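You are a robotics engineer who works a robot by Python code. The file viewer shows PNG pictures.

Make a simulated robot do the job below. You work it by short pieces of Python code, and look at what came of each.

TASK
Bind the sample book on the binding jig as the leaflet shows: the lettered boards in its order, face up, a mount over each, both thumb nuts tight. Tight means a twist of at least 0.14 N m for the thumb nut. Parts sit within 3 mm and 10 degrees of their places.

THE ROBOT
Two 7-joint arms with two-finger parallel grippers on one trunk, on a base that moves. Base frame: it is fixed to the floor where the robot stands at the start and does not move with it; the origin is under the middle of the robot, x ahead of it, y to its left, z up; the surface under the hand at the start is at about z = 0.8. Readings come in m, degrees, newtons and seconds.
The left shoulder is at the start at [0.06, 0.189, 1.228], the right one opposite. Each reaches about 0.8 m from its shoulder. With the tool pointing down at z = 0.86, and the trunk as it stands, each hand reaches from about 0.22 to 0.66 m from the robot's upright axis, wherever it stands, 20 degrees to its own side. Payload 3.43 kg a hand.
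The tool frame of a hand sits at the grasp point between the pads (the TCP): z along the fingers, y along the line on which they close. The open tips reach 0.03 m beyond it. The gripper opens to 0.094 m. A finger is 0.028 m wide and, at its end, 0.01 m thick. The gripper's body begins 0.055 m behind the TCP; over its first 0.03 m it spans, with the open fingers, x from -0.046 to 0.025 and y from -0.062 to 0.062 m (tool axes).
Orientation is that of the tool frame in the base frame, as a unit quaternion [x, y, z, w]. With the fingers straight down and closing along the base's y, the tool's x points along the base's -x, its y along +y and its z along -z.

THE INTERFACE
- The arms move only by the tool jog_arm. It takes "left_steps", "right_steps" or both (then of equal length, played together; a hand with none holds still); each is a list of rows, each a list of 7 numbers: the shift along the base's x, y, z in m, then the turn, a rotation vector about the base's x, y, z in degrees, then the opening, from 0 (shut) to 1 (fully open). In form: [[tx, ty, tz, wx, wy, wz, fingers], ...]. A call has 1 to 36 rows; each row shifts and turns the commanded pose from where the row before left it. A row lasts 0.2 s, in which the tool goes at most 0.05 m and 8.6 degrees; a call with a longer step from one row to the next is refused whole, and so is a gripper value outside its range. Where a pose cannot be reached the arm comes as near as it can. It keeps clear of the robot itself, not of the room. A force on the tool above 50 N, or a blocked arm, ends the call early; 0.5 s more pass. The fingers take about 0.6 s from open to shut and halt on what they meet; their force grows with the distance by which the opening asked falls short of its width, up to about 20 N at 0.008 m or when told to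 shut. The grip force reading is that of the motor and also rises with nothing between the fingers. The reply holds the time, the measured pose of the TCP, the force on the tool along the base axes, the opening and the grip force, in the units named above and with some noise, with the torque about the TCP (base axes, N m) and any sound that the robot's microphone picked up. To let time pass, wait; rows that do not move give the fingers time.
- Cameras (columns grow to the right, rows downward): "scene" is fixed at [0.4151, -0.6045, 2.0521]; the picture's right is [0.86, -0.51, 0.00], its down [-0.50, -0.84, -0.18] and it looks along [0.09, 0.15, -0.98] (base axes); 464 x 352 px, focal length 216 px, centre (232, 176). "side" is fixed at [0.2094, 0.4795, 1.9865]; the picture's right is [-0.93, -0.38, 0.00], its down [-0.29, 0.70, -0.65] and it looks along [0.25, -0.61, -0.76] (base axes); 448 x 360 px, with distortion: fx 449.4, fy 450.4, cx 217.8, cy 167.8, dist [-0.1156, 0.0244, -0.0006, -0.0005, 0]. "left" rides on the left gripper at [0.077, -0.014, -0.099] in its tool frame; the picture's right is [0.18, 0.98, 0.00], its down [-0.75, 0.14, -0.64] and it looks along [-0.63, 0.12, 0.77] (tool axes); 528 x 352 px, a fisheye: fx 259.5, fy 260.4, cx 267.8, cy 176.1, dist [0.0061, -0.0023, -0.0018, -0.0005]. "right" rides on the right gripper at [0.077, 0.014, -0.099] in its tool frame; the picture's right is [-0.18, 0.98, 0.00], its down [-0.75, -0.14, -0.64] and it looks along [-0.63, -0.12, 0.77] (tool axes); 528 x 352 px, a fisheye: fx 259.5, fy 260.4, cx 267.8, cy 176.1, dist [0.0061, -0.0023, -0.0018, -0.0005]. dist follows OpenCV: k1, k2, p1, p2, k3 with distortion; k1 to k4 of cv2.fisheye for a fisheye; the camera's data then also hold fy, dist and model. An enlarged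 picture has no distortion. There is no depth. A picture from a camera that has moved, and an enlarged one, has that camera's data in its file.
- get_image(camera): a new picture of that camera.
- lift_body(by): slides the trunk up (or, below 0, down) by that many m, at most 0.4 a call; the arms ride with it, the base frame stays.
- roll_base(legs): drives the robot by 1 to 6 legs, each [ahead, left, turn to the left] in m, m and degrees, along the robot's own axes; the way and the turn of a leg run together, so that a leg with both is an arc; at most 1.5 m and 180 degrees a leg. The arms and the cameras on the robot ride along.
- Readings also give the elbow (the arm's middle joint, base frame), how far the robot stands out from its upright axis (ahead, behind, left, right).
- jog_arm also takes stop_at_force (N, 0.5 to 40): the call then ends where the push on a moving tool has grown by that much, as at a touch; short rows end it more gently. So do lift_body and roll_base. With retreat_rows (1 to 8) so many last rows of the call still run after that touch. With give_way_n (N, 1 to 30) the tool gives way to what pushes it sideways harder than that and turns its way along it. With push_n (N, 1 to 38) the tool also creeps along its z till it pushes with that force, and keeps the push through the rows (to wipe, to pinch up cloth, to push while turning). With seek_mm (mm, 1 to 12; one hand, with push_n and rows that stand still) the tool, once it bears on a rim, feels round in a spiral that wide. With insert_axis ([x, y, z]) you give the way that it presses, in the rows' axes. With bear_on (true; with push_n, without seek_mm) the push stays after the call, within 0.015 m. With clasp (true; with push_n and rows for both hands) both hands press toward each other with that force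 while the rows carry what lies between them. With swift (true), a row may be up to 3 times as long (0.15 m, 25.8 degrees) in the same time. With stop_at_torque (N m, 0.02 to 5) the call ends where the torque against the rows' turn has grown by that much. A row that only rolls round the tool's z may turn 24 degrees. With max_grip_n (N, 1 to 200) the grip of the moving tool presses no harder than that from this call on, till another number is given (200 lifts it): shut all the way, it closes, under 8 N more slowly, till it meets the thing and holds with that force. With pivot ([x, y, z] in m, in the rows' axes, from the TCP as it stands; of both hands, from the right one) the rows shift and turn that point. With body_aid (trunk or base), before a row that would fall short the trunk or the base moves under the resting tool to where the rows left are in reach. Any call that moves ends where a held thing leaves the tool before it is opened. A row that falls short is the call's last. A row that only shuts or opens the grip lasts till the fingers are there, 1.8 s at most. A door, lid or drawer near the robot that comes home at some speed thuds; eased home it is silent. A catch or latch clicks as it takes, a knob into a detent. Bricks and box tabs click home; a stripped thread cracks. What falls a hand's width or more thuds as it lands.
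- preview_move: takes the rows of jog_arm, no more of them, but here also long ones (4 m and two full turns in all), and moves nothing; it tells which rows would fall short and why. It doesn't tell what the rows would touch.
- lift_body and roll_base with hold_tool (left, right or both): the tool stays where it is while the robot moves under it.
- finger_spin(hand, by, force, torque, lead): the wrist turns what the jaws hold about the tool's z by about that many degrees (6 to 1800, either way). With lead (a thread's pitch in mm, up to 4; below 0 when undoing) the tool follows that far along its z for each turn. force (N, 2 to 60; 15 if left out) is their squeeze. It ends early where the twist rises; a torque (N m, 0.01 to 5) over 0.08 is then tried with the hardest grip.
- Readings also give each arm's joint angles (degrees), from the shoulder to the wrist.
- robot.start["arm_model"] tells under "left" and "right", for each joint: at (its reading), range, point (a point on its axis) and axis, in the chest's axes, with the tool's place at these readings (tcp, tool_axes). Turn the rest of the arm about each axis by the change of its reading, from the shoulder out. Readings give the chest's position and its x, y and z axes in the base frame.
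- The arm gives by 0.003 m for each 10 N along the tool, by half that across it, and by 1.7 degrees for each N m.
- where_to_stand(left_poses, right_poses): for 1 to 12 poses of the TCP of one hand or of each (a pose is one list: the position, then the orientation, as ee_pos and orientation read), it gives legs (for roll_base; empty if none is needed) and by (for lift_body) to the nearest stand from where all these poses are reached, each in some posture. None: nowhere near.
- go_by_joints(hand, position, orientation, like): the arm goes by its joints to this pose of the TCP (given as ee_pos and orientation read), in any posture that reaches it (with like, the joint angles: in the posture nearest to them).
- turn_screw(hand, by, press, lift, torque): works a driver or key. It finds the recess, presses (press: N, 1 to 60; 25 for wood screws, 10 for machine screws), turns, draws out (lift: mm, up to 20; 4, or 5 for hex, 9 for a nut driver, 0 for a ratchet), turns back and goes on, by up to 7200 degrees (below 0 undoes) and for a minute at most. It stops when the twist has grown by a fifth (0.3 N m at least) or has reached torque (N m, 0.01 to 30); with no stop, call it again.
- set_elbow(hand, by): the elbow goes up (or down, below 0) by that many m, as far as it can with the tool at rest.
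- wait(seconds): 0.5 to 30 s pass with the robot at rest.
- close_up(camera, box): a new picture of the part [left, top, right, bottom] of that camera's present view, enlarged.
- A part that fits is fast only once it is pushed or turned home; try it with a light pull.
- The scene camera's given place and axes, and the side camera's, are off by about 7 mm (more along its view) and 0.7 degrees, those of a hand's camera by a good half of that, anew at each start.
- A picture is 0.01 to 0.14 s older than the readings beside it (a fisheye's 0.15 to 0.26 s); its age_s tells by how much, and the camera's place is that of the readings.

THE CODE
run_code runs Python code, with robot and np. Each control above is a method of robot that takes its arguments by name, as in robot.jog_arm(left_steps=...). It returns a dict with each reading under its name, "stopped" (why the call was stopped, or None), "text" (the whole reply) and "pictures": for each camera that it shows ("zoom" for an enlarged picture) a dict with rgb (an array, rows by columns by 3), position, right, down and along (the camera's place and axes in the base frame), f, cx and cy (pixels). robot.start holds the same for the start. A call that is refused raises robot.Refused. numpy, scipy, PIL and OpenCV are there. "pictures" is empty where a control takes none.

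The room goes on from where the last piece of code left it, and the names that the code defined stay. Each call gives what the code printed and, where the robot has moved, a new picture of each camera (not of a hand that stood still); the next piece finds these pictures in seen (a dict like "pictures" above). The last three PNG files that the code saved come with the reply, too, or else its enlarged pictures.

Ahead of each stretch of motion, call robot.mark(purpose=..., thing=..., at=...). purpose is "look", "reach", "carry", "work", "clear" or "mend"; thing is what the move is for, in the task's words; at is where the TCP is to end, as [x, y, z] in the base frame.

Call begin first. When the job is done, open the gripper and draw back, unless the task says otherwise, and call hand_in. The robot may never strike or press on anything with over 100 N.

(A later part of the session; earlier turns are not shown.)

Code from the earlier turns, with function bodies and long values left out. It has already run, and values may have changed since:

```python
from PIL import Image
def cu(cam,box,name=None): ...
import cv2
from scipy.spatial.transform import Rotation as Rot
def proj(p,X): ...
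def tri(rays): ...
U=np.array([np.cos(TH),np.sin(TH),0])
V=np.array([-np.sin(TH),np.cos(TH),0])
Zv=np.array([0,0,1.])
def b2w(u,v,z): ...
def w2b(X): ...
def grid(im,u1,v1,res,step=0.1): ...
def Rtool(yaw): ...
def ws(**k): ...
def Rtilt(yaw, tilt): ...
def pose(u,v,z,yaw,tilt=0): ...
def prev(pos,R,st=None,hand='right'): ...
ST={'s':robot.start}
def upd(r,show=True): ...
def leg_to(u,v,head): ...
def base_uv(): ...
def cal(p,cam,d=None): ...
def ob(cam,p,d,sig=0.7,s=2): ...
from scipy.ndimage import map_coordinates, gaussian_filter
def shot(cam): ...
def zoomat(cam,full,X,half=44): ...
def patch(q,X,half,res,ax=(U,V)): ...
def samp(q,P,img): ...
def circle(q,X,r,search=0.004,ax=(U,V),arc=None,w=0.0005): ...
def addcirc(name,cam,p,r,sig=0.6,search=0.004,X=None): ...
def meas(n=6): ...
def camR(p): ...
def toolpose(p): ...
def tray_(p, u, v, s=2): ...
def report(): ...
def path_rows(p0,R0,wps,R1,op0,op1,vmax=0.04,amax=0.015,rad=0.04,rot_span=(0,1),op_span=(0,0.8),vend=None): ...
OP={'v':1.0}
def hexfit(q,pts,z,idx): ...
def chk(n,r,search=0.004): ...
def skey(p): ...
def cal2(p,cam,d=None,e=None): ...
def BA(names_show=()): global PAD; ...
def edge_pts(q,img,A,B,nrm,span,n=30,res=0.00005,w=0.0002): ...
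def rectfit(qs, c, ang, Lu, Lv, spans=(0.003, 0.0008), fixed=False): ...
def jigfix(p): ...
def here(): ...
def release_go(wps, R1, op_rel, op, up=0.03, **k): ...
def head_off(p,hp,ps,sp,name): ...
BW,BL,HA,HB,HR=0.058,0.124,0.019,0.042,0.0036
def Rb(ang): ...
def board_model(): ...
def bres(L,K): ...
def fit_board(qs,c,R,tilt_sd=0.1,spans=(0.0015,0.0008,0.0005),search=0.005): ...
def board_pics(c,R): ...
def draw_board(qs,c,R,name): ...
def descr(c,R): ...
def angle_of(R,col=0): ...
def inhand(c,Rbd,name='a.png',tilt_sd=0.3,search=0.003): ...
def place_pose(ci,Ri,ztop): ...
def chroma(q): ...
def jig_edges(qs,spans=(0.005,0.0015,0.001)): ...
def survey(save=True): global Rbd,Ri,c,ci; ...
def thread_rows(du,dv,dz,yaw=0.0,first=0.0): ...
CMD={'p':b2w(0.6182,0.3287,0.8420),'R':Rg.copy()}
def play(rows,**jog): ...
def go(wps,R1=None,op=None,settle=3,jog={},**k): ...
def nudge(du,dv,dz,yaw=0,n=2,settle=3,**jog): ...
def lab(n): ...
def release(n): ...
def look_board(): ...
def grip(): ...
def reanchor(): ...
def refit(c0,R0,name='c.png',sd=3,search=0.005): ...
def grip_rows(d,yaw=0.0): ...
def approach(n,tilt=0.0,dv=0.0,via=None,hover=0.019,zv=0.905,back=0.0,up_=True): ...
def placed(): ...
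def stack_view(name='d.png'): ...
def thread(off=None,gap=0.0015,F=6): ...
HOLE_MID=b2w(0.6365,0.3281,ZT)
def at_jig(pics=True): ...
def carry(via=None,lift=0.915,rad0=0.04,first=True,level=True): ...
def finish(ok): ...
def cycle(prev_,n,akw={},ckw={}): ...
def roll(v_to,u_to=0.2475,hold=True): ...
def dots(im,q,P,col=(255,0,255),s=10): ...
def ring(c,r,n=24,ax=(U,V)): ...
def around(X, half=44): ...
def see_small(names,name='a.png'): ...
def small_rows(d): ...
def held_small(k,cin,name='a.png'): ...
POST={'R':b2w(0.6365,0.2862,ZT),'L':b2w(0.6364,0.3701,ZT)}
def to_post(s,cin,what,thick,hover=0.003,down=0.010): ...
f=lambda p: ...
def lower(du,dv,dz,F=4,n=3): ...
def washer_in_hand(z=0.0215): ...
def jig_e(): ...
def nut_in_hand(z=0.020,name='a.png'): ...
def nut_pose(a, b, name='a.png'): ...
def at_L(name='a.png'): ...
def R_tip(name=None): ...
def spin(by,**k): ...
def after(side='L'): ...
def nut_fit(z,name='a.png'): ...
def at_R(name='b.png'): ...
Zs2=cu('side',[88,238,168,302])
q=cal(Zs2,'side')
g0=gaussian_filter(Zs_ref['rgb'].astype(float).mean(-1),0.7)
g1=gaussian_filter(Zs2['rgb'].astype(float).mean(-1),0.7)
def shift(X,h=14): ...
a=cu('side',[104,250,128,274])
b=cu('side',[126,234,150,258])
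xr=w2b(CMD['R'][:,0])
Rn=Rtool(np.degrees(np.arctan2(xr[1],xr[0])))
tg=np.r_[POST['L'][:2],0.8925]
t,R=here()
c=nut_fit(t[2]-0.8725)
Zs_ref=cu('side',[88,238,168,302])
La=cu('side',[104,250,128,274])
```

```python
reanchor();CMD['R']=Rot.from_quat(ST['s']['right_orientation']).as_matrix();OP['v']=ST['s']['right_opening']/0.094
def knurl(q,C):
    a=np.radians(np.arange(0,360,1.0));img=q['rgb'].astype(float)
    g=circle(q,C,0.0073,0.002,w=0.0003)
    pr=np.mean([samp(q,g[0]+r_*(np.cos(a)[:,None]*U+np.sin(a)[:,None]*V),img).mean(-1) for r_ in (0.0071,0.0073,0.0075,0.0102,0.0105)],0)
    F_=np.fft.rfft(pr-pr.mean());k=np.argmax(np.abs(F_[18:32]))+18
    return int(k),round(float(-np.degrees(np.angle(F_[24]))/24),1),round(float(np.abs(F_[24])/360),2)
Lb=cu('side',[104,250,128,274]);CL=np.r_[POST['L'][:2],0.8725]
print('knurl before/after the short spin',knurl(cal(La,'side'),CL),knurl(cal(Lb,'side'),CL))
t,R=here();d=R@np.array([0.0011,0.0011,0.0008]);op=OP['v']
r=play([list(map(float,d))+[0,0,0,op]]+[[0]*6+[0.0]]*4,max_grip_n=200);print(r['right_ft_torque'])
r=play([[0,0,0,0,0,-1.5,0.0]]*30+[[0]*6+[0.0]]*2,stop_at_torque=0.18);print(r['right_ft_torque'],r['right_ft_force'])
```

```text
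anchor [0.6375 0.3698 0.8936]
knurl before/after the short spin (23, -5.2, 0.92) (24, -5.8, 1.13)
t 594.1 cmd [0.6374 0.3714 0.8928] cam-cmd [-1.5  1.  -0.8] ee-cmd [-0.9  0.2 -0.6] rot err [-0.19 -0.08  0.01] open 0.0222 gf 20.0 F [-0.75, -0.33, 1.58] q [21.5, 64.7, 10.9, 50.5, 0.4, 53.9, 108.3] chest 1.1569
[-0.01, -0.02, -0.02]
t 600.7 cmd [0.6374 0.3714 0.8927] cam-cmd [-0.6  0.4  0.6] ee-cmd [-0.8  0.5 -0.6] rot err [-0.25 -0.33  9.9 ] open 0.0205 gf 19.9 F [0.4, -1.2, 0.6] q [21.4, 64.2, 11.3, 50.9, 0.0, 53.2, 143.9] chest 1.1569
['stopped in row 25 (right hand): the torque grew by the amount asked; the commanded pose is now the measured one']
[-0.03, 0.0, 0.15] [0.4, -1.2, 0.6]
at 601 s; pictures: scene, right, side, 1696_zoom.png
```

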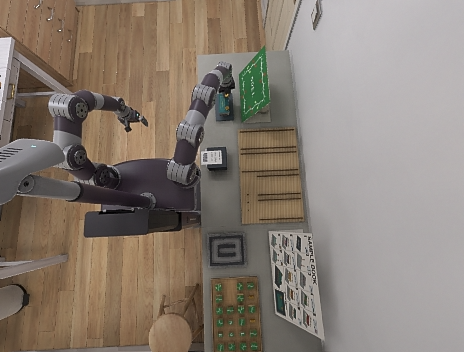

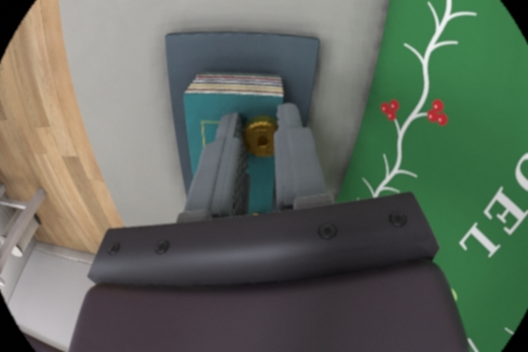

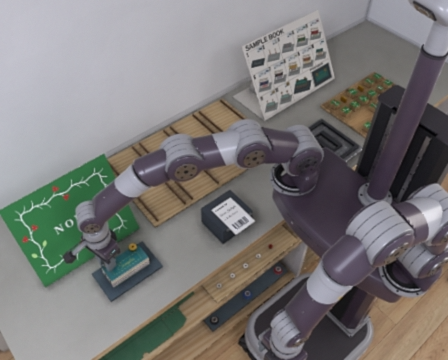

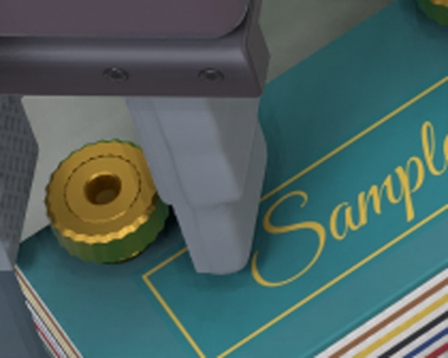

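```python
prev_im=np.array(Image.open('a.png').convert('RGB'))
t,R=here();p=around(t+R@[0,0,0.0196],28);q=cal2(p,'right');ax=(R[:,0],R[:,1])
def phase(rgb):
    qq=dict(q);qq['rgb']=rgb;g=circle(qq,t+R@[0,0,0.0196],0.0073,0.004,ax=ax,w=0.0002,arc=(130,410))
    a=np.radians(np.arange(-50,50,0.5));rr=np.arange(0.0105,0.0135,0.00004);D=np.cos(a)[:,None]*ax[0]+np.sin(a)[:,None]*ax[1]
    img=gaussian_filter(rgb.astype(float),(0.8,0.8,0));P=samp(qq,g[0]+D[:,None]*np.arange(0.009,0.0135,0.00003)[None,:,None],img)
    return g,np.clip(P,0,255).astype(np.uint8).transpose(1,0,2)[::-1]
g0_,P0=phase(prev_im);g1_,P1=phase(p['rgb']);print(R.T@(g0_[0]-t)*1000,g0_[1],R.T@(g1_[0]-t)*1000,g1_[1])
Image.fromarray(np.vstack([cv2.resize(P0,(1000,300)),cv2.resize(P1,(1000,300))])).save('c.png')
Image.fromarray(np.hstack([prev_im,p['rgb']])).save('b.png')
print([ (robot.get_image(camera='right').get('right_ft_torque')) for i in range(3)])
```

```text
[ 1.4466  1.3774 19.6   ] 0.007399383075819416 [-1.2841  0.2175 19.6   ] 0.007384289887624663
[None, None, None]
at 601 s; pictures: c.png, b.png
```

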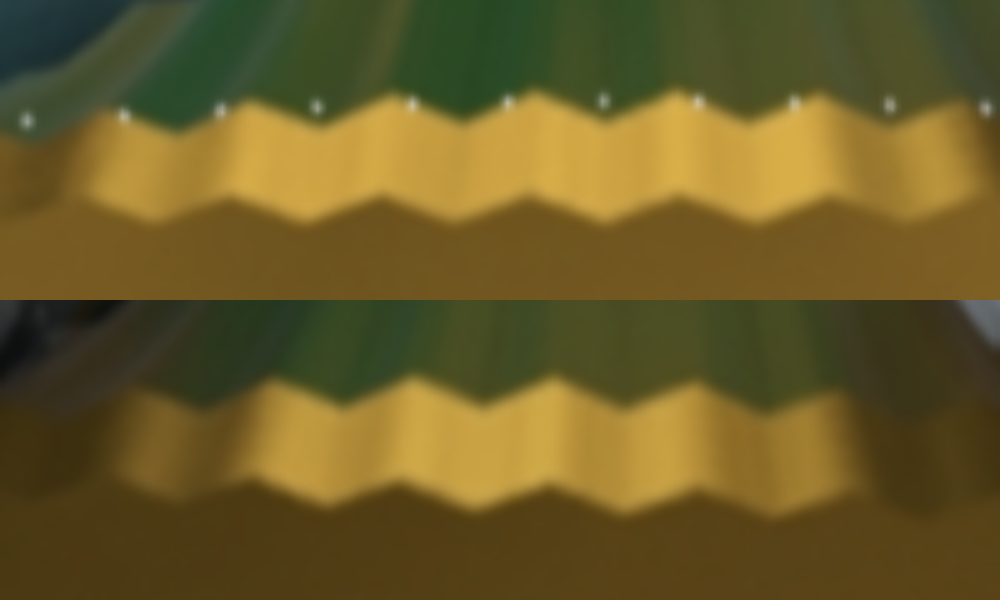

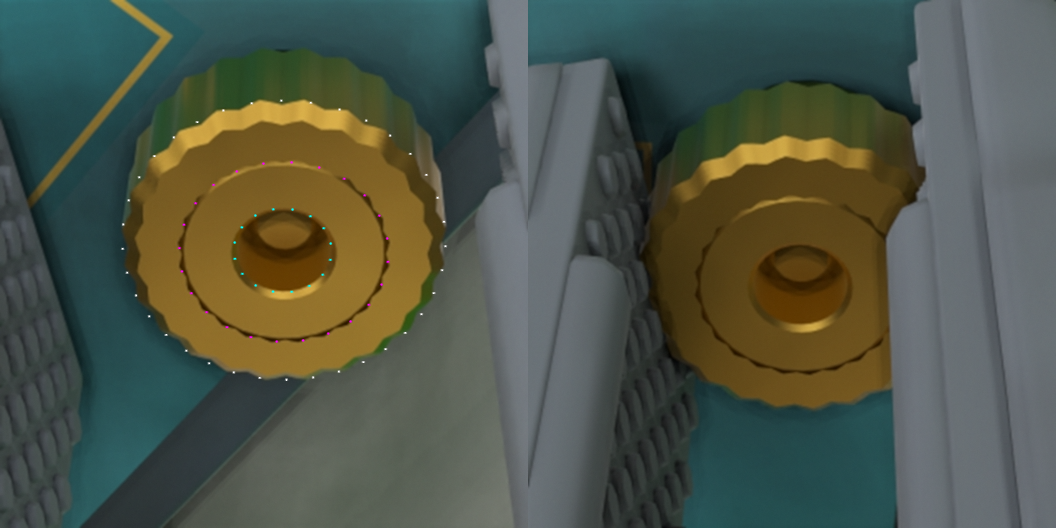

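```python
CMD['R']=Rot.from_quat(ST['s']['right_orientation']).as_matrix()
def twist(n=6):
    T=[];
    for i in range(n):
        r=robot.wait(seconds=0.5);T.append(r['right_ft_torque'][2])
    ST['s']=r;print('twist',T,'mean %.3f'%np.mean(T),'open',r['right_opening'],'j7',r['right_joint angles'][6],'F',r.get('right_mean force'));return np.mean(T)
twist(6);print([k for k in ST['s'].keys() if 'right' in k])
```

```text
twist [0.14, 0.14, 0.18, 0.12, 0.13, 0.13] mean 0.140 open 0.0205 j7 143.9 F [0.99, -0.47, 0.92]
['right_ee_pos', 'right_orientation', 'right_ft_force', 'right_mean force', 'right_ft_torque', 'right_opening', 'right_gripper_force', 'right_joint angles', 'right_elbow']
at 604 s; pictures: scene, side
```

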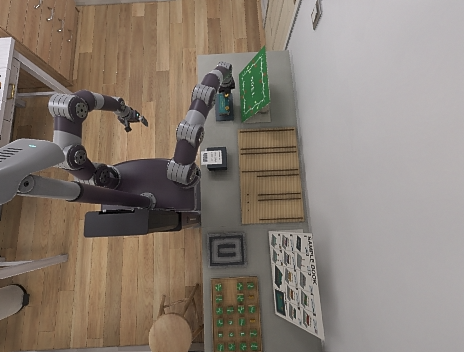

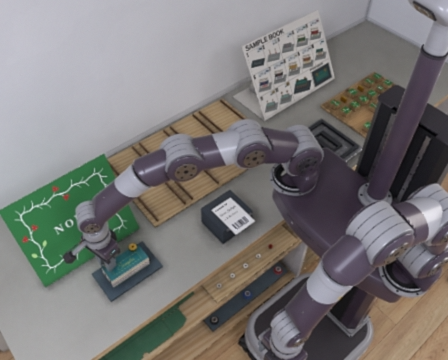

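```python
def tool_phase():
    t,R=here();p=around(t+R@[0,0,0.0196],28);q=cal2(p,'right');ax=(R[:,0],R[:,1])
    g=circle(q,t+R@[0,0,0.0196],0.0073,0.004,ax=ax,w=0.0002,arc=(130,410))
    ad=np.arange(-30,30,0.5);a=np.radians(ad);rr=np.arange(0.0096,0.0113,0.00002);D=np.cos(a)[:,None]*ax[0]+np.sin(a)[:,None]*ax[1]
    img=gaussian_filter(p['rgb'].astype(float),(0.8,0.8,0));P=samp(q,g[0]+D[:,None]*rr[None,:,None],img).mean(-1)
    e=np.abs(np.gradient(gaussian_filter(P,(1,3)),axis=1));rm=rr[e.argmax(1)];rm=rm-np.polyval(np.polyfit(ad,rm,2),ad)
    z=(rm*np.exp(1j*24*a)).mean();ph=np.degrees(np.angle(z))/24
    xr=w2b(R[:,0]);yaw=-np.degrees(np.arctan2(xr[1],xr[0]));Image.fromarray(p['rgb']).save('a.png')
    print('knurl in tool %.1f (amp %.2f mm)'%(ph,abs(z)*2000),'hand angle %.1f'%(yaw%360),'nut angle mod 15: %.1f'%((yaw+ph)%15));return ph,yaw
tool_phase()
r=play([[0,0,0,0,0,-1.0,0.0]]*14+[[0]*6+[0.0]]*2,stop_at_torque=0.08);print(r['right_ft_torque'])
if r['stopped']: CMD['R']=Rot.from_quat(r['right_orientation']).as_matrix()
twist(4);tool_phase()
```

```text
knurl in tool 4.7 (amp 0.16 mm) hand angle 255.3 nut angle mod 15: 5.0
t 604.8 cmd [0.6374 0.3714 0.8932] cam-cmd [-0.8  0.2  0.4] ee-cmd [-1.3  0.3 -0.4] rot err [-0.27 -0.14 13.1 ] open 0.0206 gf 20.1 F [0.7, -2.0, 0.8] q [21.3, 64.5, 11.2, 50.6, -0.1, 53.5, 145.0] chest 1.1569
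['stopped in row 3 (right hand): the torque grew by the amount asked; the commanded pose is now the measured one']
[-0.01, -0.07, 0.15]
twist [0.18, 0.15, 0.16, 0.16] mean 0.163 open 0.0206 j7 144.9 F [0.84, -0.88, 1.05]
knurl in tool 4.9 (amp 0.15 mm) hand angle 256.4 nut angle mod 15: 6.3
at 607 s; pictures: scene, side, a.png
```

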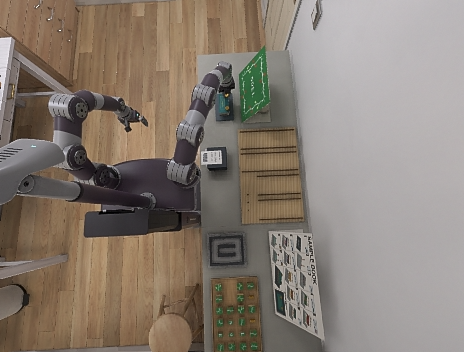

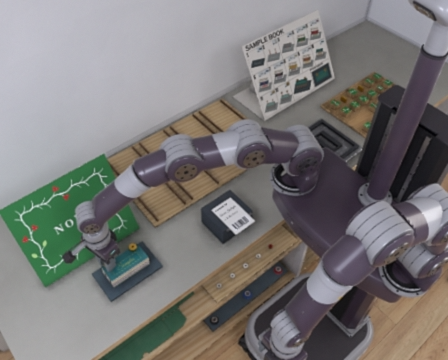

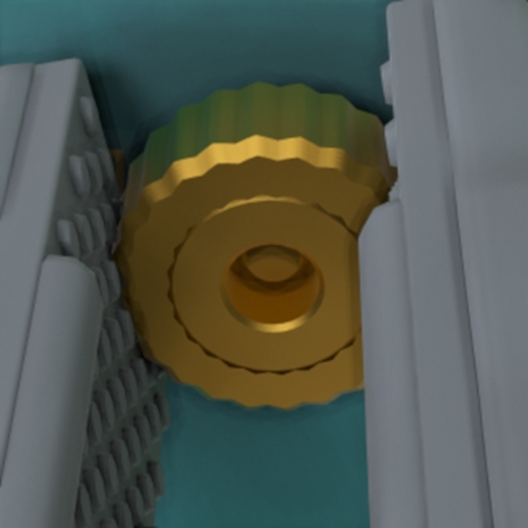

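```python
r=play([[0,0,0,0,0,-0.75,0.0]]*3+[[0]*6+[0.0]]*2);print(r['right_ft_torque'])
twist(4);tool_phase()
```

```text
t 607.9 cmd [0.6374 0.3714 0.8932] cam-cmd [-2.  -0.2 -0.9] ee-cmd [-1.3 -0.1 -0.4] rot err [ 0.25 -0.11  0.3 ] open 0.0206 gf 20.3 F [1.52, 0.38, 0.68] q [21.3, 64.1, 11.4, 51.0, -0.2, 53.0, 147.0] chest 1.1569
[0.09, -0.11, 0.23]
twist [0.22, 0.22, 0.22, 0.2] mean 0.215 open 0.0206 j7 147.1 F [1.13, -0.16, 0.99]
knurl in tool 4.8 (amp 0.16 mm) hand angle 258.4 nut angle mod 15: 8.2
at 610 s; pictures: scene, side, a.png
```

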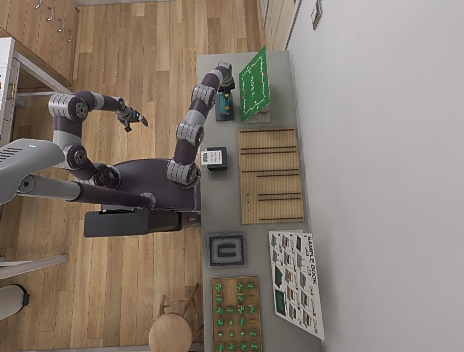

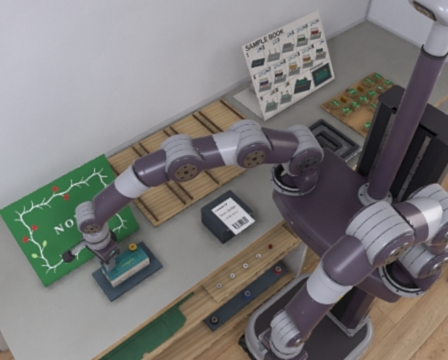

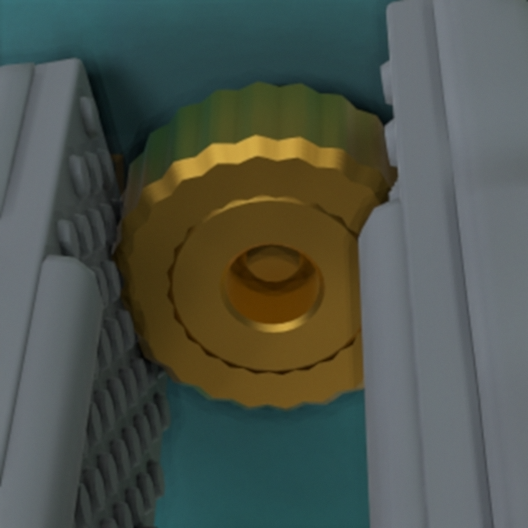

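```python
robot.mark(purpose='clear',thing='first thumb nut',at=list(map(float,CMD['p'])))
op=0.035/0.094
r=play([[0]*6+[op]]*4);print(r['right_ft_torque']);tool_phase()
Zs2=cu('side',[88,238,168,302]);Zc2=cu('scene',[212,88,240,124]);Image.fromarray(np.hstack([f(Zs2),f(Zc2)])).save('b.png')
```

```text
t 611.1 cmd [0.6374 0.3714 0.8932] cam-cmd [-1.1  0.3 -0.4] ee-cmd [-1.6  0.2 -0.7] rot err [-0.02  0.02 -0.24] open 0.0347 gf 0.1 F [0.02, 0.11, 0.17] q [21.2, 64.5, 11.2, 50.5, -0.2, 53.5, 147.6] chest 1.1569
[-0.01, -0.03, 0.02]
knurl in tool -6.4 (amp 0.16 mm) hand angle 258.9 nut angle mod 15: 12.4
at 611 s; pictures: scene, right, side, a.png, b.png
```

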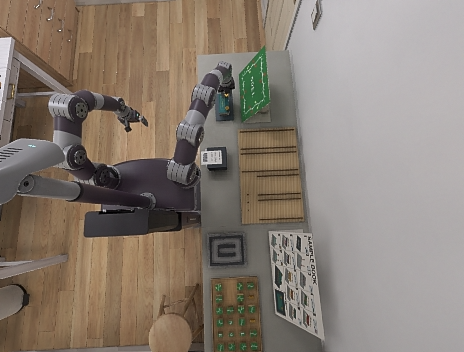

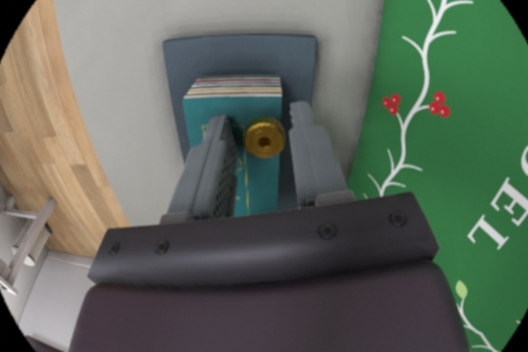

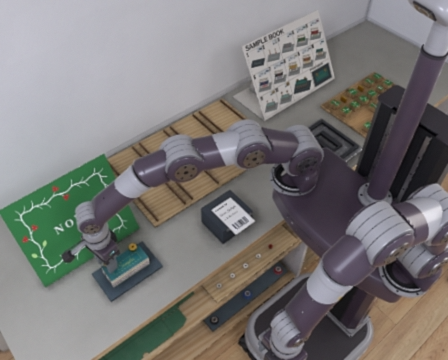

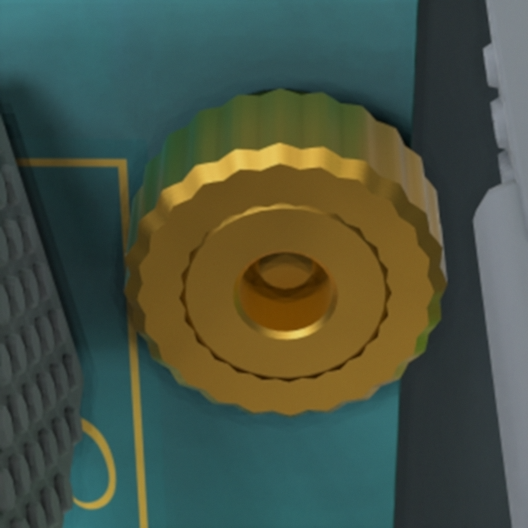

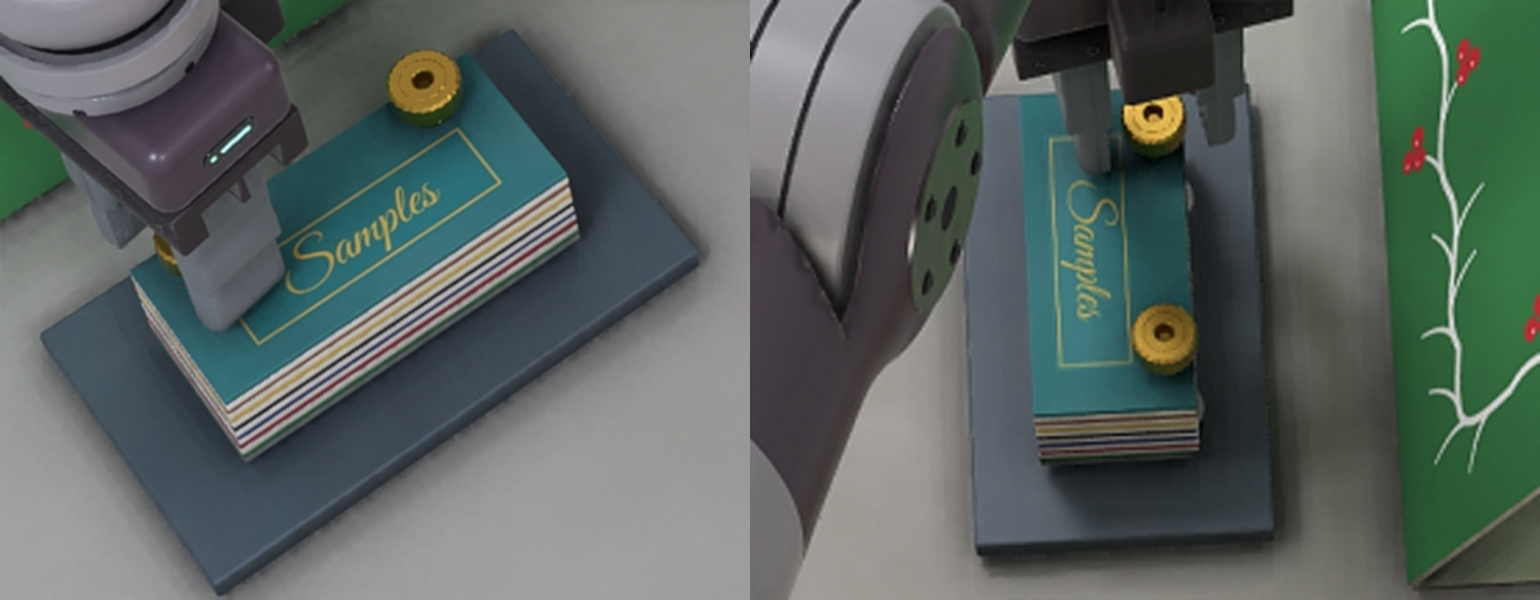

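```python
tg=b2w(0.55,0.25,0.99)
robot.mark(purpose='clear',thing='sample book',at=list(map(float,tg)))
r=go([np.r_[CMD['p'][:2],0.95],tg],op=1.0,rad=[0.03],op_span=(0.25,0.9),amax=0.010)
Zs2=cu('side',[96,232,162,296]);Zc2=cu('scene',[212,90,240,122]);f2=lambda p:cv2.resize(p['rgb'],(int(p['rgb'].shape[1]*720/p['rgb'].shape[0]),720),interpolation=cv2.INTER_CUBIC)
Image.fromarray(np.hstack([f2(Zs2),f2(Zc2)[:,150:800]])).save('a.png')
Zl=cu('side',[280,70,336,110]);Image.fromarray(f2(Zl)).save('b.png')
```

```text
t 613.6 cmd [0.55 0.25 0.99] cam-cmd [-1.5  1.7 -1.8] ee-cmd [-1.2  2.4 -1.3] rot err [-0.02  0.27 -0.25] open 0.0927 gf 0.0 F [-0.24, -0.22, 0.06] q [16.1, 24.8, 20.3, 95.5, 0.1, 39.2, 152.5] chest 1.1505
at 614 s; pictures: scene, right, side, a.png, b.png
```

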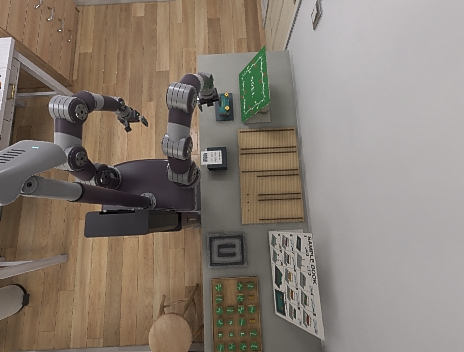

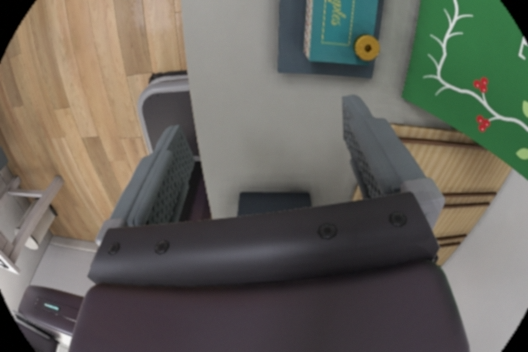

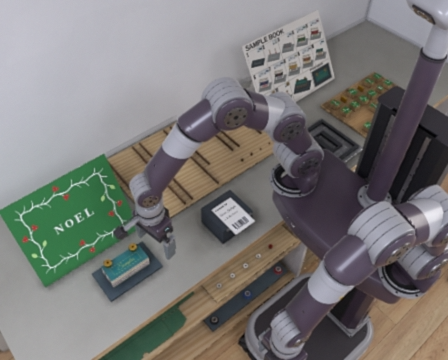

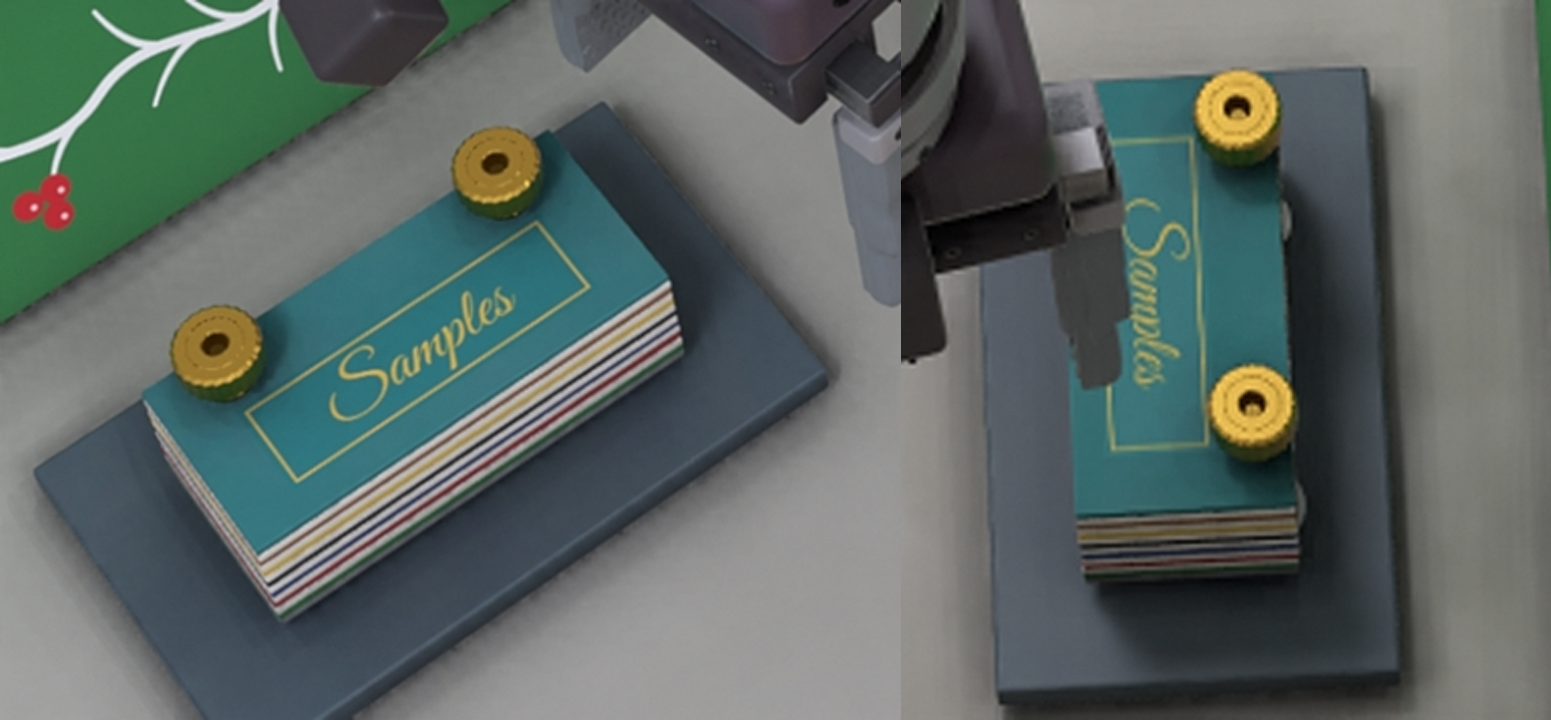

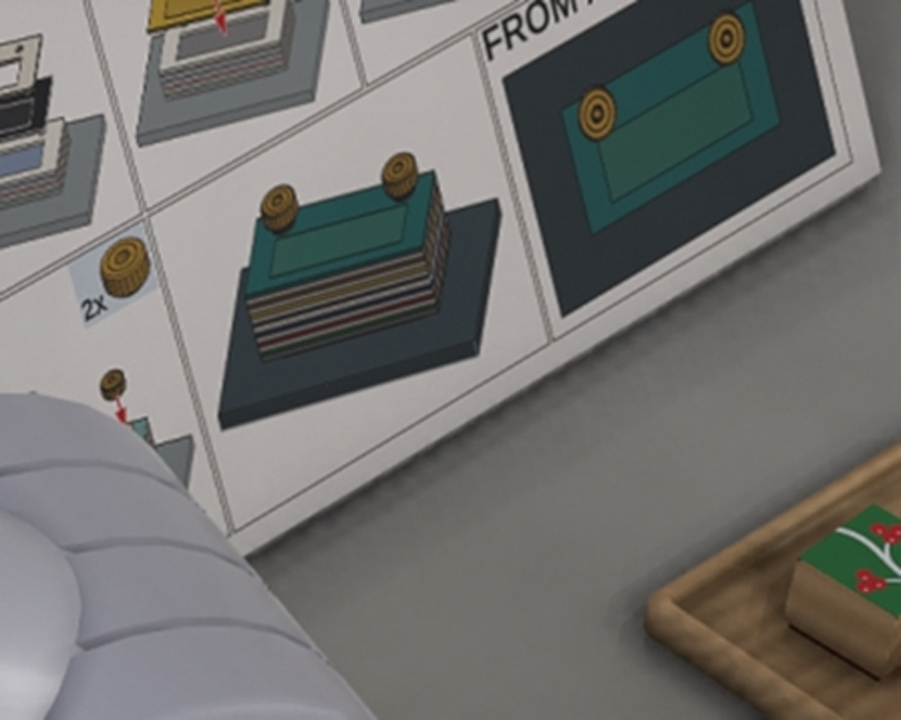

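```python
qs_=cal(cu('side',[104,236,146,272]),'side');qc=cal(cu('scene',[218,94,238,116]),'scene')
for s in 'LR':
    X=POST[s]+Zv*0.0042;a=circle(qs_,X,0.0114,0.002,w=0.0008,arc=(-100,80));b=circle(qc,X,0.0034,0.002,w=0.0008);a=circle(qs_,X,0.0034,0.002,w=0.0008)
    da=a[0]-qs_['position'];db=b[0]-qc['position'];P,res=tri([(qs_['position'],da/np.linalg.norm(da)),(qc['position'],db/np.linalg.norm(db))])
    print(s,'nut top - post tip',np.round(w2b(P-POST[s])*1000,2),'res',np.round(np.array(res)*1000,2))
q=cal(cu('side',[100,240,160,290]),'side');c,Rbd,good=fit_board([q],np.r_[HOLE_MID[:2],0.8569]-U*HA,Rb(0),search=0.002,tilt_sd=0.02);print('cover',descr(c,Rbd),'nominal',w2b(HOLE_MID-U*HA)[:2],good)
Z=cu('side',[108,268,128,286]);Image.fromarray(f2(Z)).save('a.png')
Z=cu('scene',[190,20,335,350]);Image.fromarray(f2(Z)).save('b.png')
```

```text
L nut top - post tip [0.2  0.59 3.22] res [0.07 0.07]
R nut top - post tip [0.11 0.49 3.05] res [0.12 0.12]
cover uvz [0.6254 0.3261 0.8361] ang 0.00 slope u -0.00 v 0.00 nominal [0.6175 0.3281] [(1, 28), (28, 28), (14, 14), (10, 30), (8, 30)]
at 614 s; pictures: a.png, b.png
```

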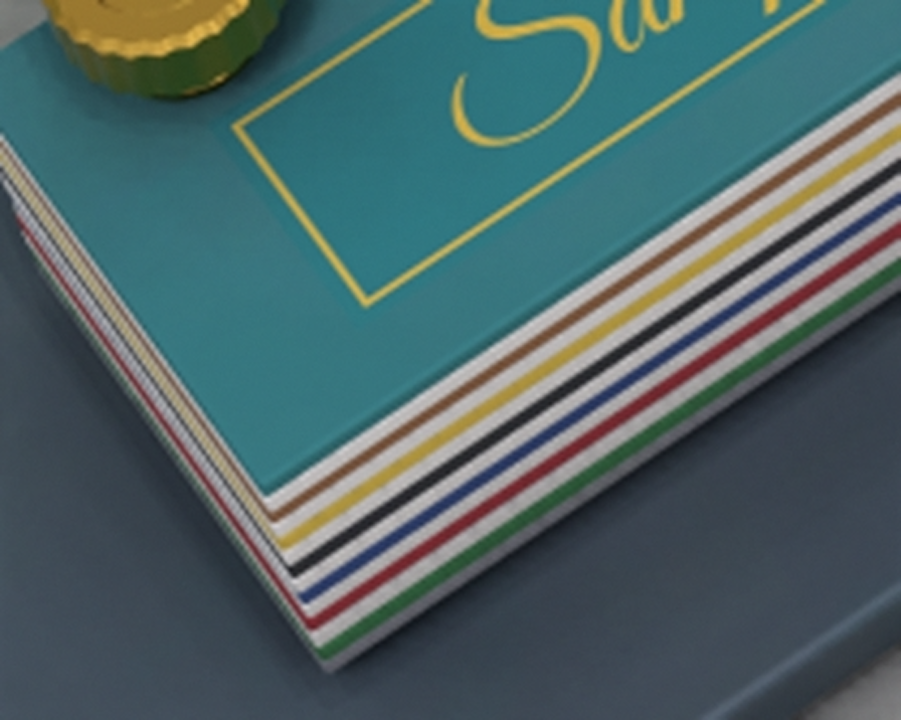

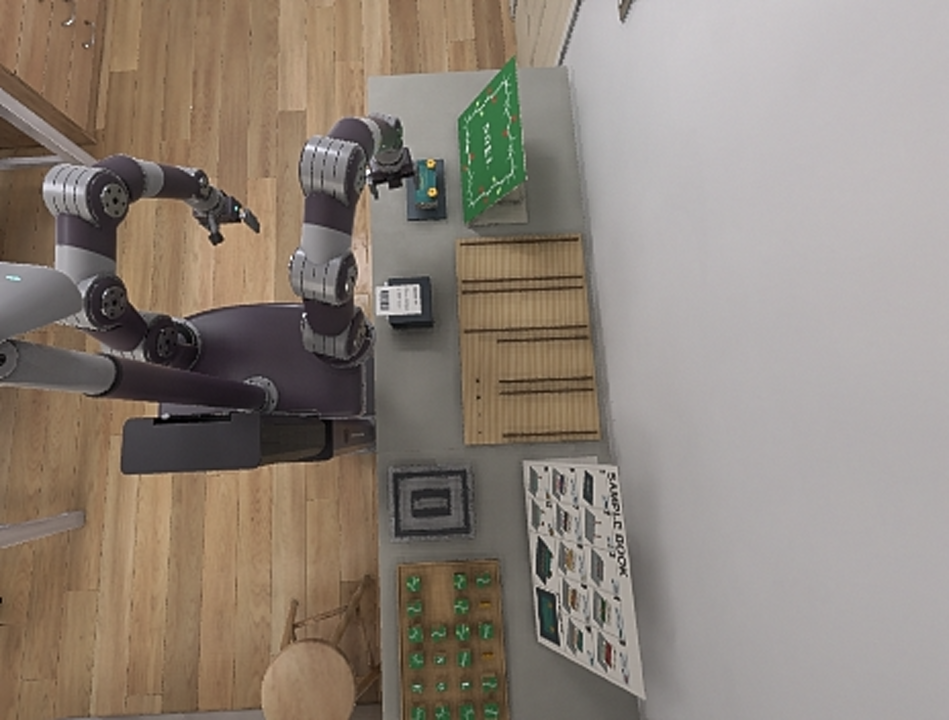

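Request:
hand_in()

```text
Handed in.
```

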